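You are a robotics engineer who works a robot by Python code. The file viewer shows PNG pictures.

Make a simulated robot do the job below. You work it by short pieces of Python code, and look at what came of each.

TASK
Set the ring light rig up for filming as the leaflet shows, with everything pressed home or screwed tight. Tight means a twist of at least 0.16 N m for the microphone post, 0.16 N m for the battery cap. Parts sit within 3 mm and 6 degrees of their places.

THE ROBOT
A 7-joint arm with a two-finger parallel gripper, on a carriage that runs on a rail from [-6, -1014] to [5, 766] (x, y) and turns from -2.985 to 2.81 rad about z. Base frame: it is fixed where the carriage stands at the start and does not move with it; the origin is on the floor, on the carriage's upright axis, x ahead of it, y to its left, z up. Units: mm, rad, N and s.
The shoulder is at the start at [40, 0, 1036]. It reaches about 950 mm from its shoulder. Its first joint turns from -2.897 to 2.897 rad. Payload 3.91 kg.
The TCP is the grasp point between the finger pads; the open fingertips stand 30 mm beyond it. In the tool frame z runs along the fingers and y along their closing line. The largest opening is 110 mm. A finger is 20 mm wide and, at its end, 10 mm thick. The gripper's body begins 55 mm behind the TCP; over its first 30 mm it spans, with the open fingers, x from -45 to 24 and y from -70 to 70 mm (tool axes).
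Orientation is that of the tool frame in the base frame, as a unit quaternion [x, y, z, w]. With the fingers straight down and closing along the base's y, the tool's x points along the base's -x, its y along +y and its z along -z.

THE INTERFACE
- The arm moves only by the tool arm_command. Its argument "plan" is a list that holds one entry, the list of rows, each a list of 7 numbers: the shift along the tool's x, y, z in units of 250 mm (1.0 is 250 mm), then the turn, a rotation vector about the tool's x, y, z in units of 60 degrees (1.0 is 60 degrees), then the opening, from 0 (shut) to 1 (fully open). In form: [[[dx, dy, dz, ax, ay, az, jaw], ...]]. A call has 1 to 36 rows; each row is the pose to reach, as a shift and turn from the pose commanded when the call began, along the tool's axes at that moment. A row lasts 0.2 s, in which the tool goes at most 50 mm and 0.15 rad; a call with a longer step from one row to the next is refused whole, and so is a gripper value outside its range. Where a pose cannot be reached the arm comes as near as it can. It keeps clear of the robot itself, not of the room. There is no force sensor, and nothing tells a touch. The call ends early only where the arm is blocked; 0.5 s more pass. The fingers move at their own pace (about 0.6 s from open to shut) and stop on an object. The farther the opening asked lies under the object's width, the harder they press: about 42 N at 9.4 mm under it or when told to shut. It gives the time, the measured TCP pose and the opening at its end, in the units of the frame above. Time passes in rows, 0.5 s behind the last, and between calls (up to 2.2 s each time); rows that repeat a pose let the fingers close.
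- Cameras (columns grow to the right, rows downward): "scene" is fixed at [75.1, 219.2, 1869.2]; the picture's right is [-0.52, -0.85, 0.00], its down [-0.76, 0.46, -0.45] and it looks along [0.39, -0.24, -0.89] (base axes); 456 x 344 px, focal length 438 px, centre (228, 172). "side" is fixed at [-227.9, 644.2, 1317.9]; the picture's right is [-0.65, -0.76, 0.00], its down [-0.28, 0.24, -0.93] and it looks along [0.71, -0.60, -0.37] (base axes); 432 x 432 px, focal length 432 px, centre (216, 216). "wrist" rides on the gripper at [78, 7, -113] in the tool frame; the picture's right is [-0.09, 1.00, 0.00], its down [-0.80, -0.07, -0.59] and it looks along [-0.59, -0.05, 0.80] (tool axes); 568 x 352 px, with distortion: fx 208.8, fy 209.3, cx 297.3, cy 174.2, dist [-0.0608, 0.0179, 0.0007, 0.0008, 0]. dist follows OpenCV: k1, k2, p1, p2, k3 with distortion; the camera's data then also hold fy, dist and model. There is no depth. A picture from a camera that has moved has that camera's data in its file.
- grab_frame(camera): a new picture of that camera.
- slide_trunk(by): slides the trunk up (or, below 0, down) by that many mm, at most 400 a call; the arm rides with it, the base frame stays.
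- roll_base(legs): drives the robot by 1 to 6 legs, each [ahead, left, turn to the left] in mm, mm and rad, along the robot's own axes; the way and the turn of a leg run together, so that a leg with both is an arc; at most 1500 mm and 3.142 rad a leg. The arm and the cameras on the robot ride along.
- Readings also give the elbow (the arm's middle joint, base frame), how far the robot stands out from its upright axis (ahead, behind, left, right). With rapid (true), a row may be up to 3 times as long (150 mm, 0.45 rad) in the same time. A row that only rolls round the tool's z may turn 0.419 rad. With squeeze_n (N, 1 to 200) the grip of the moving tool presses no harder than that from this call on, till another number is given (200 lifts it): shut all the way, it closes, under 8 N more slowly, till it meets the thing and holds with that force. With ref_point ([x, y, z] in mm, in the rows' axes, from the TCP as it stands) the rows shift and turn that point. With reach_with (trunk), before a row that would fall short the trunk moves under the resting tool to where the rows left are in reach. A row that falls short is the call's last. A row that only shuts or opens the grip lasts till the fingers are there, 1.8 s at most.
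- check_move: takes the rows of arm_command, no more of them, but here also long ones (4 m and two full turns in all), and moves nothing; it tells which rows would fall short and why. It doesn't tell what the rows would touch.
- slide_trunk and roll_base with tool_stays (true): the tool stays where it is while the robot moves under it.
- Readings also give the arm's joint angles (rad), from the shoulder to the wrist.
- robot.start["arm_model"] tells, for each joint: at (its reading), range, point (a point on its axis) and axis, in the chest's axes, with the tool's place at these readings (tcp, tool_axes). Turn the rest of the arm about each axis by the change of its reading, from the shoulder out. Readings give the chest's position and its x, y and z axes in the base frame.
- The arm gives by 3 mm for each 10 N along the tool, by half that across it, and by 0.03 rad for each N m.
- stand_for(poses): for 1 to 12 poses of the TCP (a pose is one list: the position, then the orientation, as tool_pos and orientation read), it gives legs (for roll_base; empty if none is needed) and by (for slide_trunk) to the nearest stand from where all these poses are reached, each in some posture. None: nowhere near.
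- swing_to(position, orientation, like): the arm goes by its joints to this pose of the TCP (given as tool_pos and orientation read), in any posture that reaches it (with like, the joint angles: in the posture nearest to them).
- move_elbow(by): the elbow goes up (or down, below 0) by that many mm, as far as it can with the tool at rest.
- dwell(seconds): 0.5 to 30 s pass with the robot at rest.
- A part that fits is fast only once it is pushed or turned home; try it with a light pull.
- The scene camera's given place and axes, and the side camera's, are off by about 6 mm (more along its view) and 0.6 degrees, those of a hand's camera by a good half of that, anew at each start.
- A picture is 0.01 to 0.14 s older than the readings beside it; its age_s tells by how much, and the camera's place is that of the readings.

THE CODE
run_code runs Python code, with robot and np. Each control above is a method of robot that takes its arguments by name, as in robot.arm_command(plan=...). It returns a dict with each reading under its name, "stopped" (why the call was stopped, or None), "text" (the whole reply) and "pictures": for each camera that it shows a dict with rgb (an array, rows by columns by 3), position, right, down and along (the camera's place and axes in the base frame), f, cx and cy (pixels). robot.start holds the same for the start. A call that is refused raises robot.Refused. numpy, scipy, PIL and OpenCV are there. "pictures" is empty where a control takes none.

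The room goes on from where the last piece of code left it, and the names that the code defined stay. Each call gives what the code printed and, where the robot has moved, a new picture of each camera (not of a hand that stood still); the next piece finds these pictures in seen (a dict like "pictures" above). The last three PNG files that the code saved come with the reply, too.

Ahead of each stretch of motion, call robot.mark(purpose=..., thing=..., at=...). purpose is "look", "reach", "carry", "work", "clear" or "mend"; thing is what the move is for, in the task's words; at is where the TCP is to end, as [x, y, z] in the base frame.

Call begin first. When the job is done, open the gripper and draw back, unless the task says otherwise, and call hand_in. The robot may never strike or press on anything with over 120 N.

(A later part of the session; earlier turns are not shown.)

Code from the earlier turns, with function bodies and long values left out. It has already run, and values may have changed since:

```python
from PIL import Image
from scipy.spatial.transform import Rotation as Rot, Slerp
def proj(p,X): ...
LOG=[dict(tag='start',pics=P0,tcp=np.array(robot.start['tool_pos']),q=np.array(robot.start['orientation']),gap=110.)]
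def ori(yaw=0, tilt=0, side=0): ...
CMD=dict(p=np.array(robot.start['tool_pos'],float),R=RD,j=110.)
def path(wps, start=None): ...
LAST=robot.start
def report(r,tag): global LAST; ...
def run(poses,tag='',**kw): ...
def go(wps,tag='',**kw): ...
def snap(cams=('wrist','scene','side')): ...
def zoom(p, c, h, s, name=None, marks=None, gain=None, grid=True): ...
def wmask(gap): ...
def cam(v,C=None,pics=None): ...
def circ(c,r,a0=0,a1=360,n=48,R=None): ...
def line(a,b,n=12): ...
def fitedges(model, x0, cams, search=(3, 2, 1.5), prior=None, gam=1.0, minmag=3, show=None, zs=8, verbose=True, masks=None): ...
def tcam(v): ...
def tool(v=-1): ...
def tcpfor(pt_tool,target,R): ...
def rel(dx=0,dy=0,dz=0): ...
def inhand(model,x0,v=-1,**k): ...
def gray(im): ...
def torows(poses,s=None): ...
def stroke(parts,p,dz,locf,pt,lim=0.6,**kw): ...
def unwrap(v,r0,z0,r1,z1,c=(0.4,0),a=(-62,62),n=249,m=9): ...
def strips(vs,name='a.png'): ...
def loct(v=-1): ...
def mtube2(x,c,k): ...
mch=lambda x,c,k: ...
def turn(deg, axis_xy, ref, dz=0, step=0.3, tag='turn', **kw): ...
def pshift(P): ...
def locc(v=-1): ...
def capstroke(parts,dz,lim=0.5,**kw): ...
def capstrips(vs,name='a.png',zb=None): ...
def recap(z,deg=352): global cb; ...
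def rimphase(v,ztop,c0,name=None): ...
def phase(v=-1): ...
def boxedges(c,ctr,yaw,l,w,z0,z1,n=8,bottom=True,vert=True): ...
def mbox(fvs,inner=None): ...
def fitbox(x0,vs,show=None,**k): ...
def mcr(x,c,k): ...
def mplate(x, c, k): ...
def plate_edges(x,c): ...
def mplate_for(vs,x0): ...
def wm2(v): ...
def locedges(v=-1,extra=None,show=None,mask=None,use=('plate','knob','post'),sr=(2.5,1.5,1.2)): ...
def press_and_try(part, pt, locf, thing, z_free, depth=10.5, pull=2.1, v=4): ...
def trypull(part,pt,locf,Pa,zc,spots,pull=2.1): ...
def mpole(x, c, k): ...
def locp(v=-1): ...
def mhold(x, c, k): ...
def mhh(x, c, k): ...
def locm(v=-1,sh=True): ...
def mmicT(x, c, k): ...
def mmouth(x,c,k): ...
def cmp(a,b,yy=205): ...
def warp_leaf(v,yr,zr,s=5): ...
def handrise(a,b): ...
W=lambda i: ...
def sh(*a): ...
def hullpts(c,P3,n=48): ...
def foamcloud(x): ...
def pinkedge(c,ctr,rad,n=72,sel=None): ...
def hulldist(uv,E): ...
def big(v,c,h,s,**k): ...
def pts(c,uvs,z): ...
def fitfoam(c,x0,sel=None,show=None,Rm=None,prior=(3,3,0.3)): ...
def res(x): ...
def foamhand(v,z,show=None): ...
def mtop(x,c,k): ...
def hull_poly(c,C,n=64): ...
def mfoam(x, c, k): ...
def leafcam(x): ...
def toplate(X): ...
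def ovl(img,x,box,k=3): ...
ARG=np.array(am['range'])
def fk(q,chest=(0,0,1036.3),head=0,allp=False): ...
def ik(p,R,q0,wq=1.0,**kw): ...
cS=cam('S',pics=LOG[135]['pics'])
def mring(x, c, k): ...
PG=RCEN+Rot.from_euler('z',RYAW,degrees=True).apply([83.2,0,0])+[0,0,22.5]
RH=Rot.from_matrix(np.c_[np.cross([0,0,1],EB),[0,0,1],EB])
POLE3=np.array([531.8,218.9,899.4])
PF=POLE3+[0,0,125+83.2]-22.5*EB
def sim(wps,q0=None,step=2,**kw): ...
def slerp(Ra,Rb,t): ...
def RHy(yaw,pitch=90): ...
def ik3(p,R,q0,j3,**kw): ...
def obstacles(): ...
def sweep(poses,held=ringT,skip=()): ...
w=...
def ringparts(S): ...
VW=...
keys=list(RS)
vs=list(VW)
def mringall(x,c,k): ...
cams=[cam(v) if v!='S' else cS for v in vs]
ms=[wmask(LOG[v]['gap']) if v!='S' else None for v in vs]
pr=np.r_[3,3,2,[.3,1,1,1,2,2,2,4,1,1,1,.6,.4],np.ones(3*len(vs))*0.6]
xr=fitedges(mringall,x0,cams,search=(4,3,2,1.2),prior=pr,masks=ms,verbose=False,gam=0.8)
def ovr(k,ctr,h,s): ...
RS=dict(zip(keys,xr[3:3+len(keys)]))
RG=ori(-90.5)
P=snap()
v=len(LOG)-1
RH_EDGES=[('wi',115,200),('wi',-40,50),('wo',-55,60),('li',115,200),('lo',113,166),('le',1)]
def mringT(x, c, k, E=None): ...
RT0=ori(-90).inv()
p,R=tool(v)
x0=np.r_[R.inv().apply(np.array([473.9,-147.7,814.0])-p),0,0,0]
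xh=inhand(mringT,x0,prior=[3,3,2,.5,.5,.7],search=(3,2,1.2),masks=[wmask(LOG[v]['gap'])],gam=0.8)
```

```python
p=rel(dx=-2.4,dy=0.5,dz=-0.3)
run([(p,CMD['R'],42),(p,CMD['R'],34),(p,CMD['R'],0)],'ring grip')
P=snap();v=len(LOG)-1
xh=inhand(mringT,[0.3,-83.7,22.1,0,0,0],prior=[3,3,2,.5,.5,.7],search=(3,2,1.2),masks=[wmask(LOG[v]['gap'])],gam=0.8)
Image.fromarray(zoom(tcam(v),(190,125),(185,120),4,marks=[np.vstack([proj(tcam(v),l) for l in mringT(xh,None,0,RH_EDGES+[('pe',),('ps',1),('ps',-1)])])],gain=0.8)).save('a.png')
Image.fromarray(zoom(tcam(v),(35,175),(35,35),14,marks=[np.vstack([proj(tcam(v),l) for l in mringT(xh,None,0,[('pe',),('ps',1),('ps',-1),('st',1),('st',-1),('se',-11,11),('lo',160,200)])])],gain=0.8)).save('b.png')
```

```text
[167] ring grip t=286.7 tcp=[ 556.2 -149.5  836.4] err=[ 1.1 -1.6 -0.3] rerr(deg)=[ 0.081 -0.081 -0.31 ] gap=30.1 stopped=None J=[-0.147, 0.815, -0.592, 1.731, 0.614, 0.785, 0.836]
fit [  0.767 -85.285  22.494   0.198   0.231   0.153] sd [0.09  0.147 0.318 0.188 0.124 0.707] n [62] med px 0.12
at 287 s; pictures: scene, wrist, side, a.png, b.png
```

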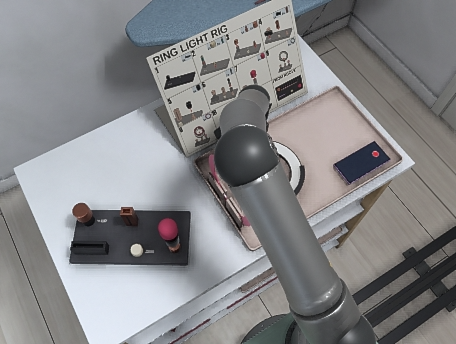

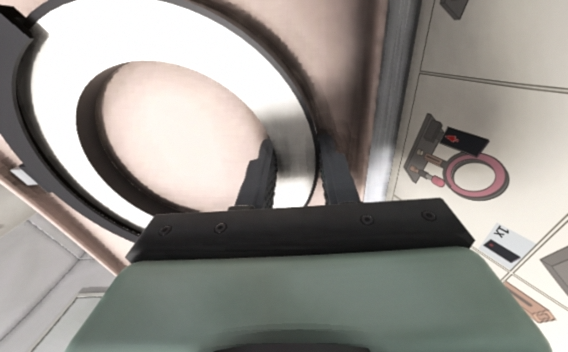

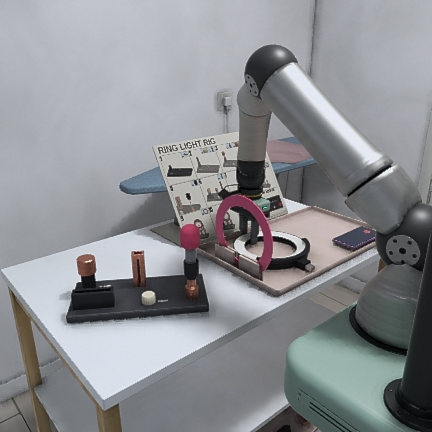

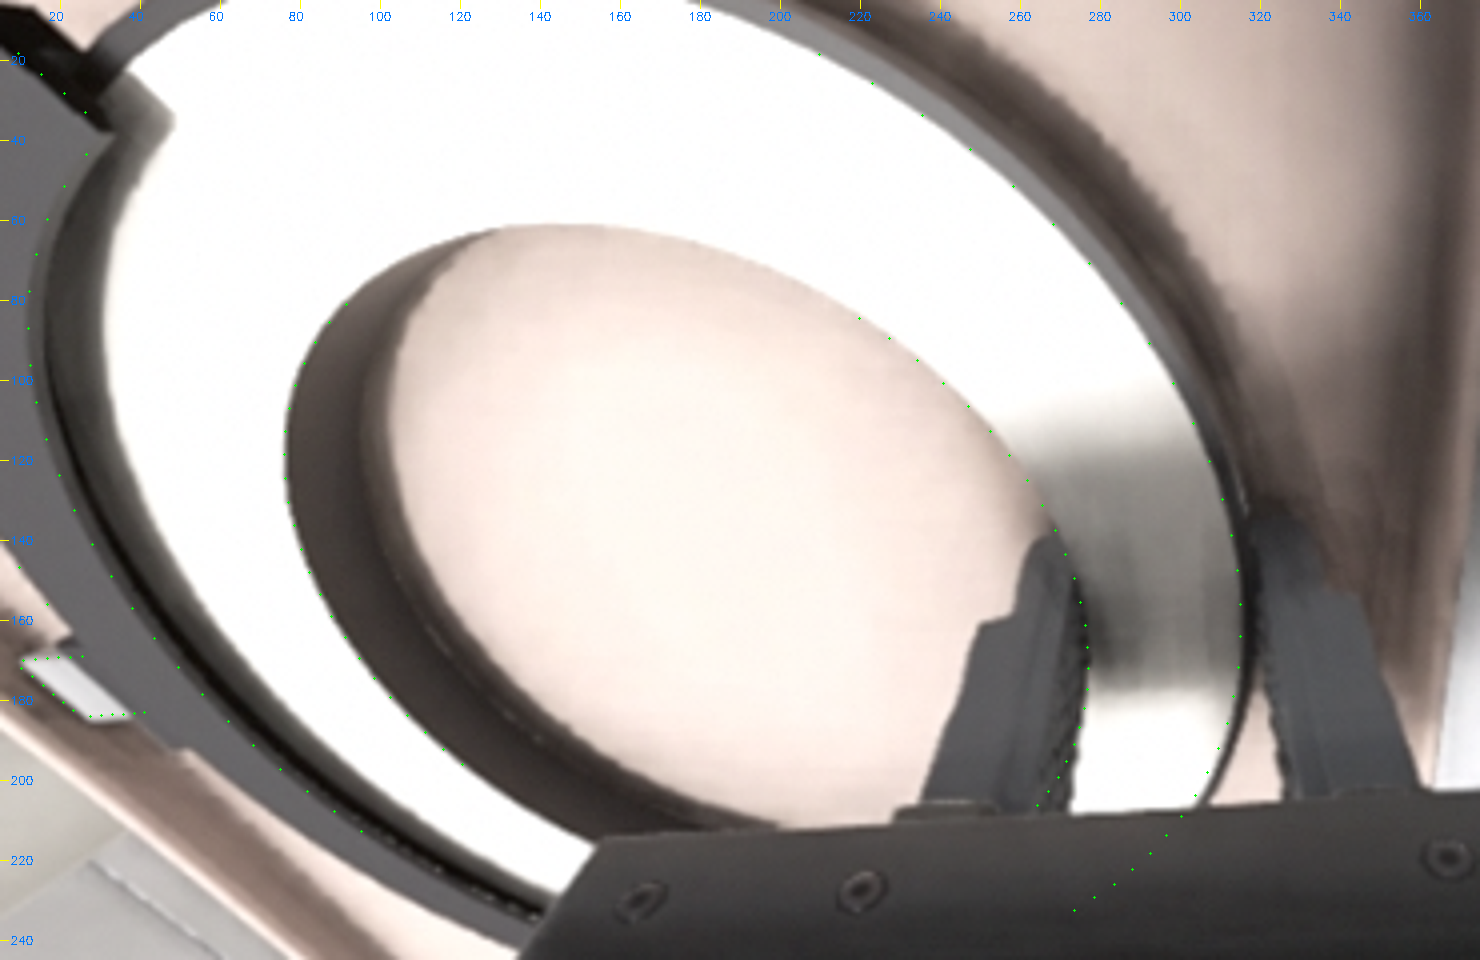

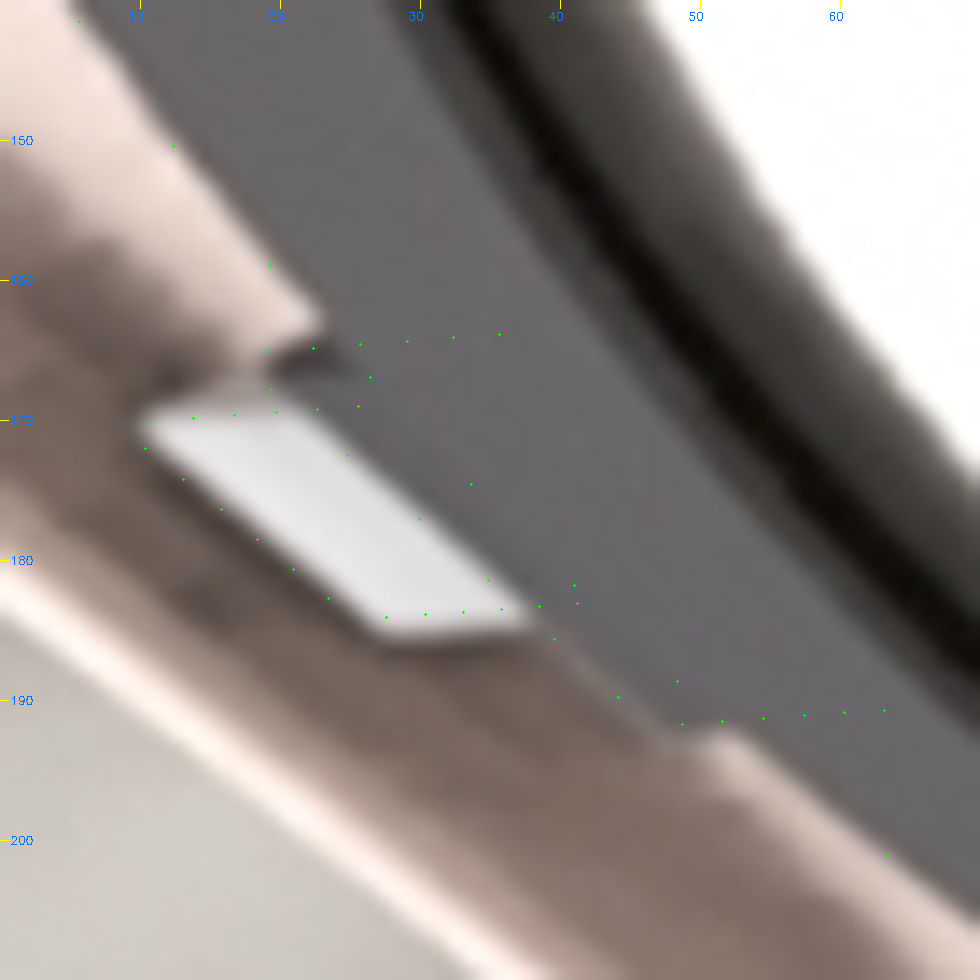

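```python
robot.mark(purpose='carry',thing='ring light',at=[float(a) for a in PF])
ringT=np.vstack([circ([0,-85.3,z],r,n=72) for z in(2,32) for r in(104.5,69)]+[np.array([[x,-85.3-y,z] for x in(-13,13) for y in(110,125,144) for z in(12,32)])])
w=[dict(p=rel(dz=20),v=10,b=8),dict(p=rel(dx=-3,dy=-6,dz=60),v=25,b=15),dict(p=[545,-155,1080],v=40,b=45),dict(p=[520,-65,1190],v=36)]
print(sweep([(p,R) for p,R,j in path(w)]))
go(w,'ring up')
P=snap();v=len(LOG)-1
RH_EDGES=[('wi',115,200),('wi',-40,50),('wo',-55,60),('lo',150,166),('pe',),('ps',1,1,134),('ps',-1,1,136),('se',-8,8)]
xh2=inhand(mringT,xh,prior=[2,2,2,.7,.7,.7],search=(3,2,1.2),masks=[wmask(LOG[v]['gap'])],gam=0.8)
print(sh(W(167),W(v),(24,177),(16,11)),sh(W(167),W(v),(85,120),(14,25)))
Image.fromarray(zoom(tcam(v),(190,125),(185,120),4,marks=[np.vstack([proj(tcam(v),l) for l in mringT(xh2,None,0)])],gain=0.8)).save('a.png')
```

```text
{'filter': (26, 1), 'leaflet': (43, 0), 'mic': (188, 10), 'pole': (252, 0), 'cap': (345, 0), 'table': (11, 0)}
[168] ring up t=289.8 tcp=[ 517.5  -65.7 1190.4] err=[-2.5 -0.7  0.4] rerr(deg)=[-0.325 -0.161 -0.31 ] gap=30.0 stopped=None J=[-0.501, 0.293, -0.822, 1.461, 0.213, 1.478, 1.265]
fit [  0.78  -84.899  21.775  -0.268   0.498   0.031] sd [0.065 0.095 0.163 0.079 0.181 0.068] n [64] med px 0.13
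[0.661 1.279 0.63 ] [-1.02  -0.22   0.904]
at 290 s; pictures: scene, wrist, side, a.png
```

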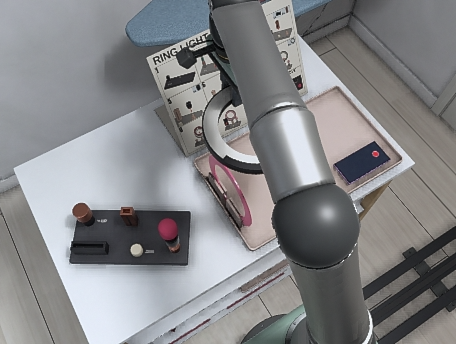

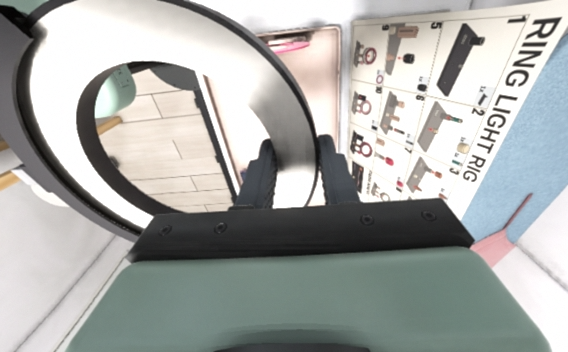

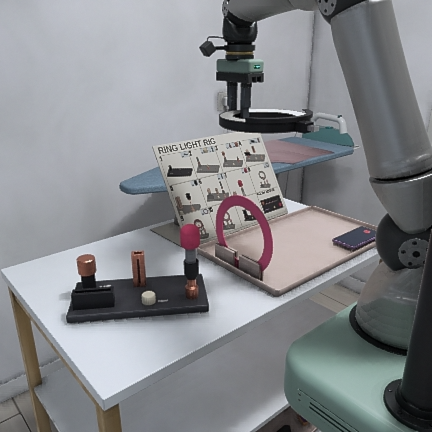

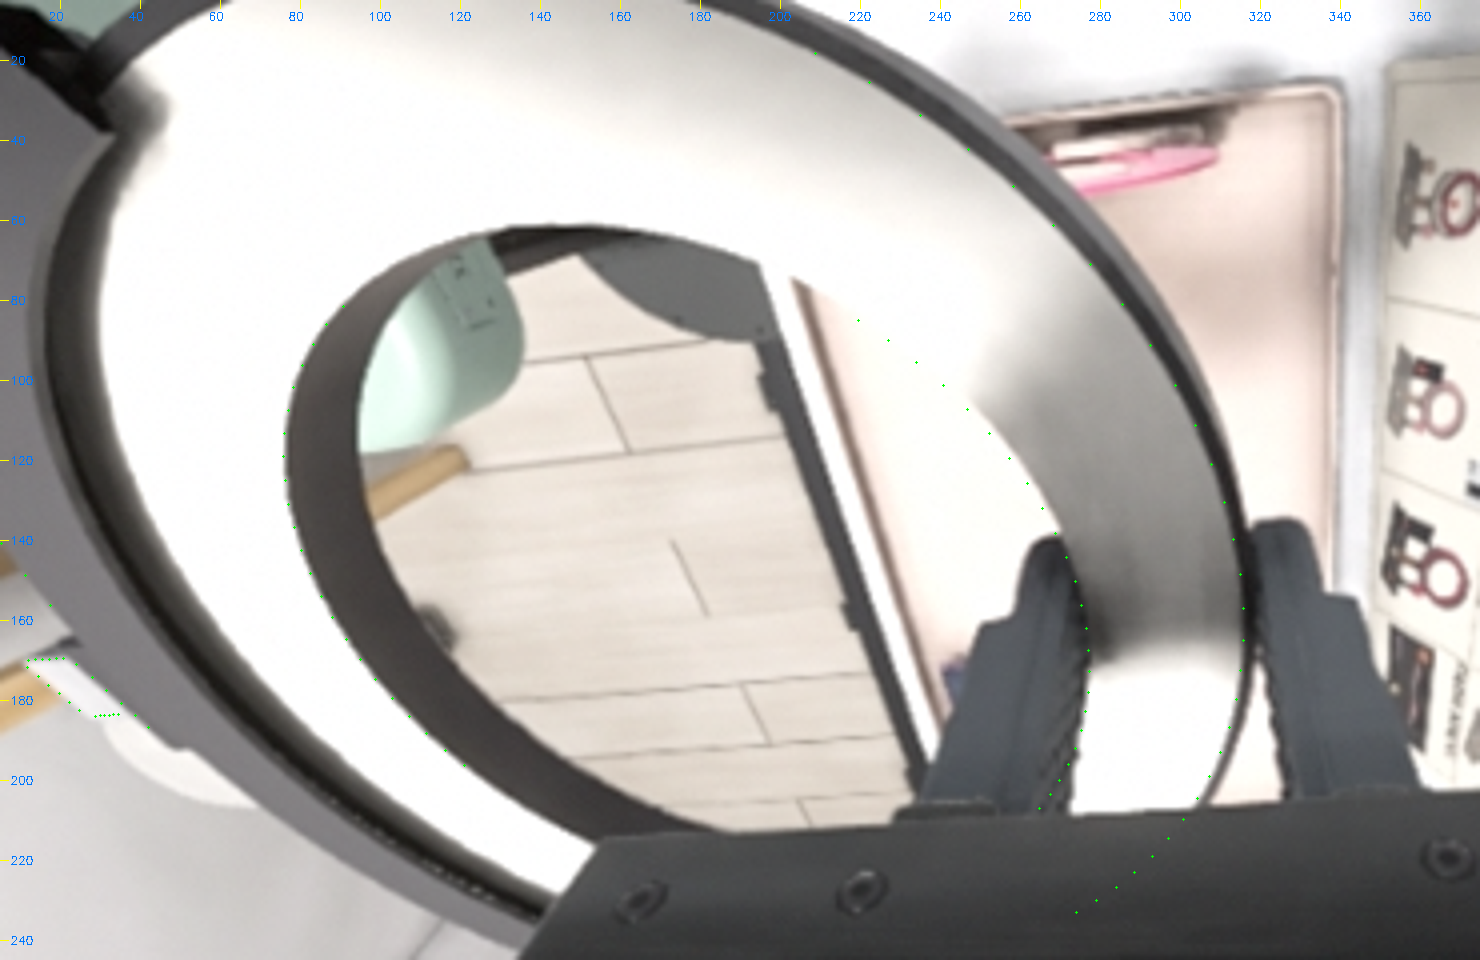

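```python
stemT=np.array([0.7,-210.2,22.3]);PF=tcpfor(stemT,POLE3,RH);print(PF)
qa=np.array(LAST['joint angles'])
qb,e=ik3(PF+[0,0,150],RH,np.array([-1.5,0.4,-0.8,2.0,1.6,-1.2,0.7]),-0.75)
ps=[fk(qa+(qb-qa)*t) for t in np.linspace(0,1,41)];sw=sweep(ps);print(qb.round(2),sw)
def swing(p,R,like,tag):
    r=robot.swing_to(position=[float(a) for a in p],orientation=[float(a) for a in R.as_quat()],like=[float(a) for a in like])
    CMD.update(p=np.array(p,float),R=R);report(r,tag);print(r['text'][:600]);return r
if min(d for d,k in sw.values())>50:
    swing(PF+[0,0,150],RH,qb,'ring swing')
    P=snap()
```

```text
[ 512.612  230.285 1109.6  ]
[-1.48  0.28 -0.75  1.85  1.62 -1.26  0.51] {'filter': (62, 8), 'leaflet': (146, 14), 'mic': (95, 11), 'pole': (132, 16), 'cap': (156, 37), 'table': (219, 16)}
Traceback (most recent call last):
  File "code177", line 9, in <module>
    swing(PF+[0,0,150],RH,qb,'ring swing')
    ~~~~~^^^^^^^^^^^^^^^^^^^^^^^^^^^^^^^^^
  File "code177", line 6, in swing
    r=robot.swing_to(position=[float(a) for a in p],orientation=[float(a) for a in R.as_quat()],like=[float(a) for a in like])
Refused: it found no way there; nothing moved
at 290 s; pictures: scene, wrist, side
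```

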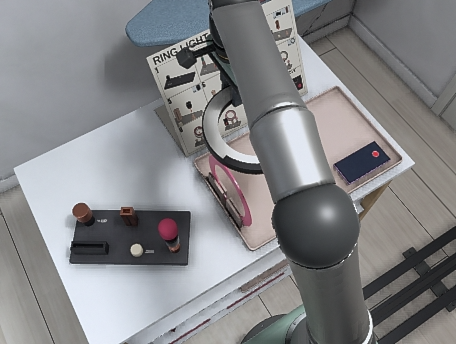

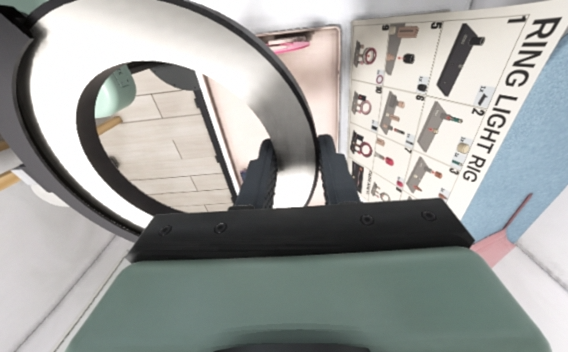

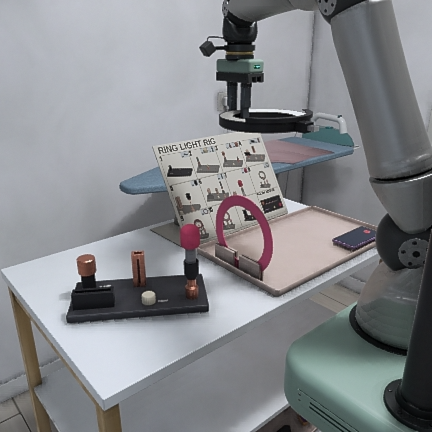

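```python
def dev(ps):
    Pp=np.array([p for p,R in ps]);a,b=Pp[0],Pp[-1];u=(b-a)/np.linalg.norm(b-a);t=np.clip((Pp-a)@u,0,np.linalg.norm(b-a))
    return round(np.linalg.norm(Pp-a-t[:,None]*u,axis=1).max()),round(min(a[2],b[2])-Pp[:,2].min())
print(dev(ps))
for t in np.linspace(0,1,11):
    q=qa+(qb-qa)*t;p,R=fk(q);print(round(t,1),q.round(2),p.round(0),R.apply([0,0,1]).round(2),'plug',(p+R.apply([0,-228,22])).round(0))
for tgt,Rt in [([560,150,1260],RHy(-20)),([580,100,1260],RHy(-10)),([560,200,1270],RHy(-25)),([590,50,1270],RHy(-5)),(PF+[0,0,190],RH)]:
  for j3 in(-1.0,-0.75,-0.4):
    q,e=ik3(np.array(tgt,float),Rt,qb,j3);ps=[fk(qa+(q-qa)*t) for t in np.linspace(0,1,41)];print(tgt,j3,q.round(2),round(e,1),dev(ps),{k:v[0] for k,v in sweep(ps).items()})
```

```text
(158, 6)
0.0 [-0.5   0.29 -0.82  1.46  0.21  1.48  1.26] [ 518.  -66. 1192.] [ 0. -0. -1.] plug [ 290.  -63. 1169.]
0.1 [-0.6   0.29 -0.81  1.5   0.35  1.2   1.19] [ 574.   -3. 1185.] [ 0.26  0.08 -0.96] plug [ 362.  -28. 1103.]
0.2 [-0.7   0.29 -0.81  1.54  0.49  0.93  1.11] [ 619.   62. 1193.] [ 0.48  0.16 -0.86] plug [ 437.   26. 1058.]
0.3 [-0.8   0.29 -0.8   1.58  0.63  0.66  1.04] [ 650.  122. 1210.] [ 0.67  0.23 -0.71] plug [ 507.   90. 1033.]
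0.4 [-0.89  0.29 -0.79  1.62  0.78  0.38  0.96] [ 667.  173. 1232.] [ 0.81  0.26 -0.53] plug [ 565.  153. 1027.]
0.5 [-0.99  0.29 -0.79  1.66  0.92  0.11  0.89] [ 671.  210. 1253.] [ 0.91  0.22 -0.36] plug [ 609.  205. 1033.]
0.6 [-1.09  0.29 -0.78  1.7   1.06 -0.16  0.81] [ 662.  233. 1270.] [ 0.97  0.13 -0.21] plug [ 634.  241. 1043.]
0.7 [-1.19  0.29 -0.77  1.73  1.2  -0.44  0.73] [ 642.  244. 1278.] [ 0.99 -0.   -0.1 ] plug [ 641.  259. 1050.]
0.8 [-1.29  0.29 -0.76  1.77  1.34 -0.71  0.66] [ 611.  245. 1278.] [ 0.98 -0.17 -0.04] plug [ 627.  258. 1050.]
0.9 [-1.38  0.28 -0.76  1.81  1.48 -0.99  0.58] [ 567.  239. 1271.] [ 0.93 -0.36 -0.01] plug [ 590.  243. 1043.]
1.0 [-1.48  0.28 -0.75  1.85  1.62 -1.26  0.51] [ 513.  230. 1260.] [ 0.84 -0.54  0.  ] plug [ 531.  218. 1032.]
[560, 150, 1260] -1.0 [-1.52  0.13 -1.    2.04  1.25 -0.94  0.68] 0.0 (94, 8) {'filter': 52, 'leaflet': 154, 'mic': 95, 'pole': 132, 'cap': 175, 'table': 211}
[560, 150, 1260] -0.75 [-1.3   0.1  -0.75  2.04  1.24 -0.98  0.66] 0.0 (97, 8) {'filter': 50, 'leaflet': 150, 'mic': 96, 'pole': 132, 'cap': 174, 'table': 210}
[560, 150, 1260] -0.4 [-0.97  0.08 -0.4   2.04  1.22 -1.01  0.65] 0.0 (102, 11) {'filter': 46, 'leaflet': 143, 'mic': 97, 'pole': 129, 'cap': 171, 'table': 205}
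[580, 100, 1260] -1.0 [-1.38 -0.   -1.    2.12  0.87 -0.76  0.86] 0.0 (68, 8) {'filter': 38, 'leaflet': 158, 'mic': 111, 'pole': 153, 'cap': 217, 'table': 207}
[580, 100, 1260] -0.75 [-1.13 -0.   -0.75  2.12  0.87 -0.76  0.86] 0.0 (74, 11) {'filter': 34, 'leaflet': 155, 'mic': 109, 'pole': 148, 'cap': 213, 'table': 201}
[580, 100, 1260] -0.4 [-0.78 -0.   -0.4   2.12  0.87 -0.76  0.86] 0.0 (82, 15) {'filter': 28, 'leaflet': 150, 'mic': 108, 'pole': 143, 'cap': 210, 'table': 193}
[560, 200, 1270] -1.0 [-1.56  0.29 -1.    1.88  1.5  -0.97  0.56] 0.0 (113, 7) {'filter': 59, 'leaflet': 147, 'mic': 96, 'pole': 132, 'cap': 164, 'table': 216}
[560, 200, 1270] -0.75 [-1.36  0.23 -0.75  1.88  1.45 -1.05  0.55] 0.0 (114, 7) {'filter': 57, 'leaflet': 144, 'mic': 100, 'pole': 137, 'cap': 168, 'table': 218}
[560, 200, 1270] -0.4 [-1.06  0.19 -0.4   1.88  1.4  -1.13  0.54] 0.0 (118, 7) {'filter': 54, 'leaflet': 139, 'mic': 103, 'pole': 137, 'cap': 169, 'table': 216}
[590, 50, 1270] -1.0 [-1.24 -0.08 -1.    2.14  0.58 -0.63  1.01] 0.0 (58, 6) {'filter': 30, 'leaflet': 135, 'mic': 136, 'pole': 196, 'cap': 263, 'table': 211}
[590, 50, 1270] -0.75 [-0.97 -0.06 -0.75  2.14  0.56 -0.61  1.06] 0.0 (67, 10) {'filter': 22, 'leaflet': 135, 'mic': 133, 'pole': 192, 'cap': 258, 'table': 201}
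[590, 50, 1270] -0.4 [-0.61 -0.05 -0.4   2.14  0.54 -0.6   1.09] 0.0 (76, 17) {'filter': 13, 'leaflet': 134, 'mic': 131, 'pole': 189, 'cap': 255, 'table': 193}
[ 512.612  230.285 1299.6  ] -1.0 [-1.68  0.3  -1.    1.78  1.69 -1.2   0.39] 0.0 (158, 3) {'filter': 66, 'leaflet': 153, 'mic': 105, 'pole': 152, 'cap': 184, 'table': 234}
[ 512.612  230.285 1299.6  ] -0.75 [-1.49  0.24 -0.75  1.78  1.62 -1.28  0.4 ] 0.0 (159, 3) {'filter': 66, 'leaflet': 151, 'mic': 109, 'pole': 155, 'cap': 187, 'table': 236}
[ 512.612  230.285 1299.6  ] -0.4 [-1.2   0.2  -0.4   1.78  1.56 -1.36  0.4 ] 0.0 (163, 3) {'filter': 63, 'leaflet': 146, 'mic': 112, 'pole': 154, 'cap': 187, 'table': 233}
at 290 s; pictures: none, as the robot has not moved
```

```python
done=False
for tgt,Rt,j3 in [(PF+[0,0,190],RH,-0.8),([540,220,1290],RHy(-28),-0.9),([560,200,1290],RHy(-25),-0.9),([590,230,1300],RHy(-15),-0.8)]:
    q,e=ik3(np.array(tgt,float),Rt,qb,j3);ps=[fk(qa+(q-qa)*t) for t in np.linspace(0,1,41)];sw=sweep(ps)
    print(tgt,q.round(2),dev(ps),{k:v[0] for k,v in sw.items()})
    if min(d for d,k in sw.values())<50: continue
    try:
        swing(np.array(tgt,float),Rt,q,'ring swing');P=snap();done=True;break
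    except robot.Refused as ex: print('refused',ex)
```

```text
[ 512.612  230.285 1299.6  ] [-1.53  0.25 -0.8   1.78  1.64 -1.26  0.4 ] (159, 3) {'filter': 66, 'leaflet': 152, 'mic': 108, 'pole': 154, 'cap': 187, 'table': 236}
refused it found no way there; nothing moved
[540, 220, 1290] [-1.54  0.27 -0.9   1.81  1.58 -1.1   0.45] (133, 4) {'filter': 63, 'leaflet': 150, 'mic': 104, 'pole': 147, 'cap': 179, 'table': 229}
refused it found no way there; nothing moved
[560, 200, 1290] [-1.49  0.24 -0.9   1.84  1.5  -1.01  0.49] (114, 4) {'filter': 61, 'leaflet': 150, 'mic': 105, 'pole': 148, 'cap': 183, 'table': 228}
refused it found no way there; nothing moved
[590, 230, 1300] [-1.36  0.24 -0.8   1.79  1.39 -0.84  0.52] (96, 4) {'filter': 62, 'leaflet': 150, 'mic': 105, 'pole': 147, 'cap': 180, 'table': 229}
refused it found no way there; nothing moved
at 290 s; pictures: scene, wrist, side
```

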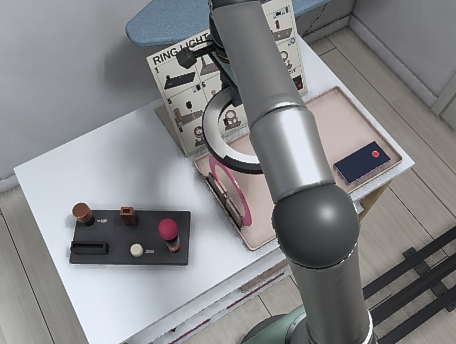

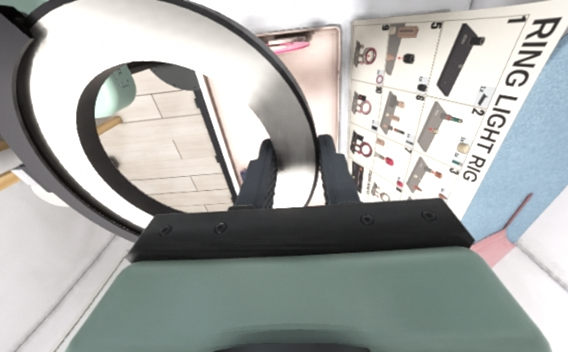

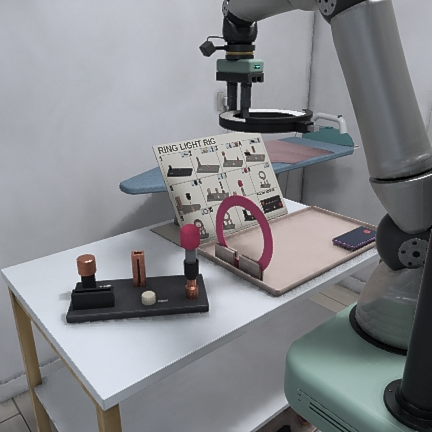

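```python
def jac(q):
    p,R=fk(q);J=np.zeros((6,7))
    for i in range(7):
        d=q.copy();d[i]+=1e-5;a,b=fk(d);J[:,i]=np.r_[(a-p)/300,(b*R.inv()).as_rotvec()]/1e-5
    return J
def dls(poses,q0,lam=0.02,sub=2,Wt=np.ones(7)):
    q=np.array(q0,float);out=[];pp,RR=fk(q)
    for p,R,*_ in poses:
        for s in range(1,sub+1):
            pt=pp+(p-pp)*s/sub;Rt=slerp(RR,R,s/sub)
            for it in range(12):
                a,b=fk(q);e=np.r_[(pt-a)/300,(Rt*b.inv()).as_rotvec()]
                if np.linalg.norm(e)<1e-4: break
                J=jac(q)*Wt;q=np.clip(q+Wt*(J.T@np.linalg.solve(J@J.T+lam**2*np.eye(6),e)),ARG[:,0],ARG[:,1])
        pp,RR=p,R;out.append(q.copy())
    return np.array(out)
# check the model of the controller on the last lift
st=dict(LOG[167]['cmd']);wl=[dict(p=st['p']+[0,0,20],v=10,b=8),dict(p=st['p']+[-3,-6,60],v=25,b=15),dict(p=[545,-155,1080],v=40,b=45),dict(p=[520,-65,1190],v=36)]
print(dls(path(wl,st),LOG[167]['joints'])[-1].round(2),LOG[168]['joints'])
def jpath(q0,qt,n=200):
    q=q0.copy();Q=[q.copy()]
    for k in range(n):
        v=(qt-q)/(n-k);J=jac(q);v=np.linalg.pinv(J)@J@v;q=q+v;Q.append(q.copy())
        if k%20==19: qt,_=ik(*fk(qt),qt+ (q+(qt-q)-qt),wq=0.5)
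    return np.array(Q)
qb,e=ik3(PF+[0,0,130],RH,np.array([-1.5,0.4,-0.8,2.0,1.6,-1.2,0.7]),-0.8)
Qd=[qa+(qb-qa)*t for t in np.linspace(0,1,21)]
ps=[fk(q) for q in Qd[1:]]
for q in dls(ps,qa): print(q.round(2))
```

```text
[-0.5   0.3  -0.83  1.46  0.22  1.48  1.26] [-0.501, 0.293, -0.822, 1.461, 0.213, 1.478, 1.265]
[-0.53  0.29 -0.79  1.48  0.27  1.34  1.24]
[-0.55  0.28 -0.75  1.5   0.33  1.2   1.22]
[-0.58  0.28 -0.72  1.52  0.38  1.06  1.19]
[-0.61  0.27 -0.68  1.55  0.43  0.92  1.17]
[-0.63  0.27 -0.65  1.57  0.48  0.78  1.15]
[-0.66  0.27 -0.62  1.59  0.52  0.63  1.13]
[-0.69  0.26 -0.59  1.61  0.56  0.49  1.12]
[-0.73  0.26 -0.57  1.63  0.58  0.35  1.13]
[-0.78  0.26 -0.58  1.65  0.58  0.21  1.17]
[-0.89  0.28 -0.65  1.67  0.55  0.09  1.25]
[-1.07  0.31 -0.83  1.69  0.55 -0.01  1.32]
[-1.26  0.38 -1.03  1.71  0.62 -0.08  1.36]
[-1.42  0.47 -1.21  1.74  0.72 -0.12  1.39]
[-1.54  0.59 -1.38  1.76  0.84 -0.13  1.42]
[-1.62  0.76 -1.54  1.78  0.96 -0.07  1.46]
[-1.66  0.99 -1.72  1.8   1.08  0.06  1.53]
[-1.66  1.22 -1.88  1.82  1.11  0.23  1.67]
[-1.65  1.39 -2.    1.84  1.06  0.38  1.82]
[-1.65  1.52 -2.09  1.86  0.98  0.52  1.93]
[-1.65  1.62 -2.16  1.88  0.89  0.64  2.01]
at 290 s; pictures: none, as the robot has not moved
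```

```python
def densify(fn,n=400,vmax=44,wmax=0.135):
    T=np.linspace(0,1,n);ps=[fn(t) for t in T];c=[0]
    for a,b in zip(ps[:-1],ps[1:]): c.append(c[-1]+max(np.linalg.norm(b[0]-a[0])/vmax,(a[1].inv()*b[1]).magnitude()/wmax))
    N=int(np.ceil(c[-1]));return [fn(np.interp(c[-1]*k/N,c,T)) for k in range(1,N+1)]
from scipy.interpolate import PchipInterpolator
best=[]
for j5m in (0.0,0.2,0.4):
  for j1m in (-0.95,-1.15):
    for hend in (130,):
      qe,e=ik3(PF+[0,0,hend],RH,np.array([-1.5,0.4,-0.8,2.0,1.6,-1.2,0.7]),-0.7)
      qm=np.array([j1m,0.16,-0.75,1.80,j5m,-0.45,1.2])
      sp=PchipInterpolator([0,0.55,1],np.array([qa,qm,qe]));ps=densify(lambda t:fk(sp(t)))
      Qs=dls(ps,qa);print(j5m,j1m,len(ps),Qs[-1].round(2),'max dq',abs(np.diff(Qs,axis=0)).max().round(2),{k:v[0] for k,v in sweep(ps).items()},'maxx',max(p[0] for p,R in ps).round(0),'maxz',max(p[2] for p,R in ps).round(0))
```

```text
0.0 -0.95 24 [-1.33  0.28 -0.56  1.88  1.58 -1.31  0.56] max dq 0.19 {'filter': 91, 'leaflet': 98, 'mic': 95, 'pole': 112, 'cap': 146, 'table': 209} maxx 675.0 maxz 1378.0
0.0 -1.15 25 [-1.5   0.32 -0.78  1.88  1.63 -1.24  0.56] max dq 0.19 {'filter': 66, 'leaflet': 140, 'mic': 95, 'pole': 112, 'cap': 146, 'table': 209} maxx 655.0 maxz 1378.0
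0.2 -0.95 22 [-1.39  0.29 -0.63  1.88  1.59 -1.29  0.56] max dq 0.21 {'filter': 62, 'leaflet': 99, 'mic': 95, 'pole': 112, 'cap': 146, 'table': 209} maxx 675.0 maxz 1371.0
0.2 -1.15 23 [-1.57  0.34 -0.87  1.88  1.65 -1.21  0.56] max dq 0.19 {'filter': 55, 'leaflet': 155, 'mic': 95, 'pole': 112, 'cap': 146, 'table': 209} maxx 654.0 maxz 1372.0
0.4 -0.95 20 [-1.49  0.31 -0.76  1.88  1.62 -1.24  0.56] max dq 0.23 {'filter': 56, 'leaflet': 107, 'mic': 95, 'pole': 112, 'cap': 146, 'table': 209} maxx 675.0 maxz 1360.0
0.4 -1.15 21 [-1.67  0.39 -1.01  1.88  1.7  -1.14  0.55] max dq 0.21 {'filter': 56, 'leaflet': 157, 'mic': 95, 'pole': 112, 'cap': 146, 'table': 209} maxx 654.0 maxz 1360.0
at 290 s; pictures: none, as the robot has not moved
```

```python
qe,e=ik3(PF+[0,0,55],RH,np.array([-1.5,0.4,-0.8,2.0,1.6,-1.2,0.7]),-0.7)
qn,e=ik3(PF+[12,-3,110],RHy(-27),qe,-0.7)
qm=np.array([-0.98,0.14,-0.75,1.90,0.12,-0.42,1.22])
sp=PchipInterpolator([0,0.52,0.9,1],np.array([qa,qm,qn,qe]))
p0_,R0_=fk(qa);dp0=CMD['p']-p0_;dR0=CMD['R']*R0_.inv()
def fn(t):
    p,R=fk(sp(t));k=max(0,1-t/0.3);return p+k*dp0,Rot.from_rotvec(k*dR0.as_rotvec())*R
ps=densify(fn,vmax=42,wmax=0.125);print(len(ps),sweep(ps),'maxx',max(p[0] for p,R in ps).round(0),'maxz',max(p[2] for p,R in ps).round(0))
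for lam,sub,d in [(0.02,2,0),(0.005,4,0),(0.05,1,0),(0.02,2,.08),(0.02,2,-.08)]:
    q0,_=ik3(*fk(qa),qa,qa[2]+d);Qs=dls(ps,q0,lam,sub);print(lam,sub,d,Qs[-1].round(2),abs(np.diff(Qs,axis=0)).max().round(2))
for (p,R),q in list(zip(ps,dls(ps,qa)))[::2]: print(p.round(0),'plug',(p+R.apply([0,-228,22])).round(0),q.round(2))
poses=[(p,R,0) for p,R in ps]
print(robot.check_move(plan=[torows(poses)])['text'])
```

```text
23 {'filter': (49, 6), 'leaflet': (106, 11), 'mic': (45, 22), 'pole': (37, 22), 'cap': (94, 22), 'table': (134, 22)} maxx 656.0 maxz 1326.0
0.02 2 0 [-1.39  0.41 -0.65  1.97  1.6  -1.24  0.76] 0.21
0.005 4 0 [-1.37  0.41 -0.63  1.97  1.59 -1.25  0.76] 0.21
0.05 1 0 [-1.42  0.42 -0.69  1.97  1.61 -1.22  0.76] 0.22
0.02 2 0.08 [-1.51  0.46 -0.82  1.97  1.64 -1.16  0.76] 0.22
0.02 2 -0.08 [-1.27  0.38 -0.51  1.97  1.56 -1.3   0.76] 0.21
[ 538.  -65. 1186.] plug [ 314.  -70. 1137.] [-0.52  0.28 -0.82  1.5   0.2   1.33  1.26]
[ 574.  -58. 1183.] plug [ 368.  -79. 1086.] [-0.58  0.24 -0.81  1.58  0.18  1.04  1.26]
[ 607.  -39. 1189.] plug [ 431.  -78. 1048.] [-0.64  0.21 -0.8   1.66  0.15  0.75  1.25]
[ 634.   -8. 1203.] plug [ 498.  -64. 1028.] [-0.7   0.18 -0.78  1.73  0.13  0.45  1.26]
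[ 651.   34. 1224.] plug [ 564.  -35. 1024.] [-0.77  0.15 -0.76  1.8   0.1   0.17  1.27]
[ 656.   86. 1251.] plug [ 623.   12. 1037.] [-0.89  0.15 -0.79  1.86  0.08 -0.11  1.28]
[ 647.  147. 1284.] plug [ 670.   75. 1068.] [-1.    0.15 -0.79  1.9   0.11 -0.37  1.24]
[ 622.  210. 1319.] plug [ 693.  160. 1107.] [-1.12  0.15 -0.77  1.92  0.27 -0.63  1.15]
[ 594.  236. 1322.] plug [ 675.  211. 1109.] [-1.25  0.18 -0.76  1.93  0.68 -0.85  0.96]
[ 567.  236. 1290.] plug [ 628.  221. 1070.] [-1.34  0.22 -0.73  1.94  1.08 -1.01  0.8 ]
[ 535.  230. 1240.] plug [ 564.  220. 1013.] [-1.39  0.26 -0.69  1.95  1.41 -1.14  0.67]
[ 513.  230. 1165.] plug [531. 218. 937.] [-1.39  0.41 -0.65  1.97  1.6  -1.24  0.76]
every row is in reach
at 290 s; pictures: scene, wrist, side
```

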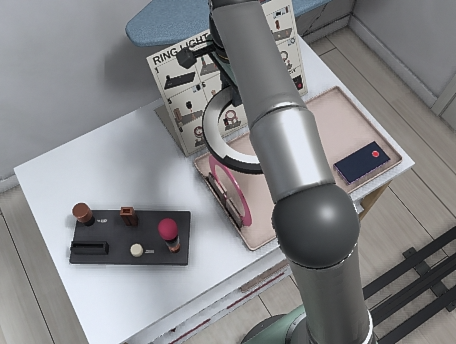

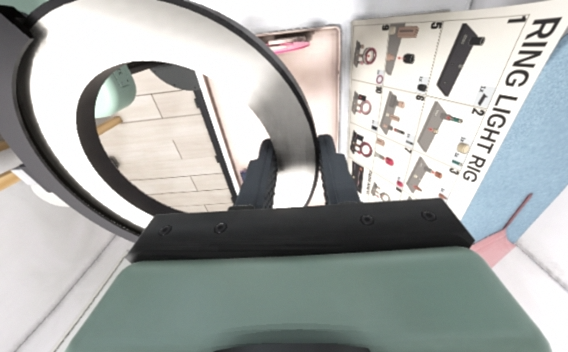

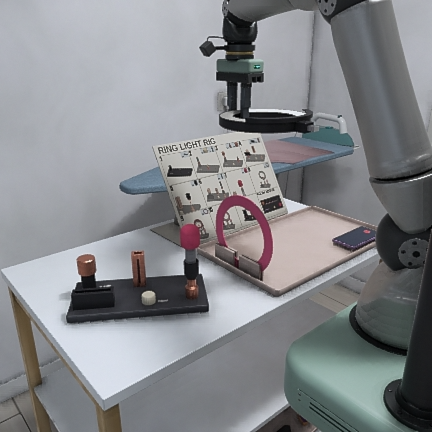

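```python
robot.mark(purpose='carry',thing='ring light',at=[float(a) for a in PF])
poses=[(p,R,0) for p,R in ps[:-1]]+[(PF+[0,0,62],RH,0),(PF+[0,0,50],RH,0),(PF+[0,0,43],RH,0)]
print(np.linalg.norm(poses[-3][0]-poses[-4][0]))
run(poses,'ring hover2')
P=snap();v=len(LOG)-1
zoom(P['wrist'],(90,160),(90,90),6,'a.png',gain=0.8)
zoom(cam('D',pics=P),(138,235),(45,55),10,'b.png',gain=0.8)
zoom(cam('S',pics=P),(125,205),(60,50),10,'c.png',gain=0.8)
```

```text
34.50116003271627
[169] ring hover2 t=295.2 tcp=[ 514.3  229.9 1152.8] err=[ 1.688 -0.385  0.2  ] rerr(deg)=[0.064 0.22  0.102] gap=30.0 stopped=None J=[-1.375, 0.429, -0.641, 1.988, 1.592, -1.23, 0.791]
at 295 s; pictures: scene, wrist, side, a.png, b.png, c.png
```

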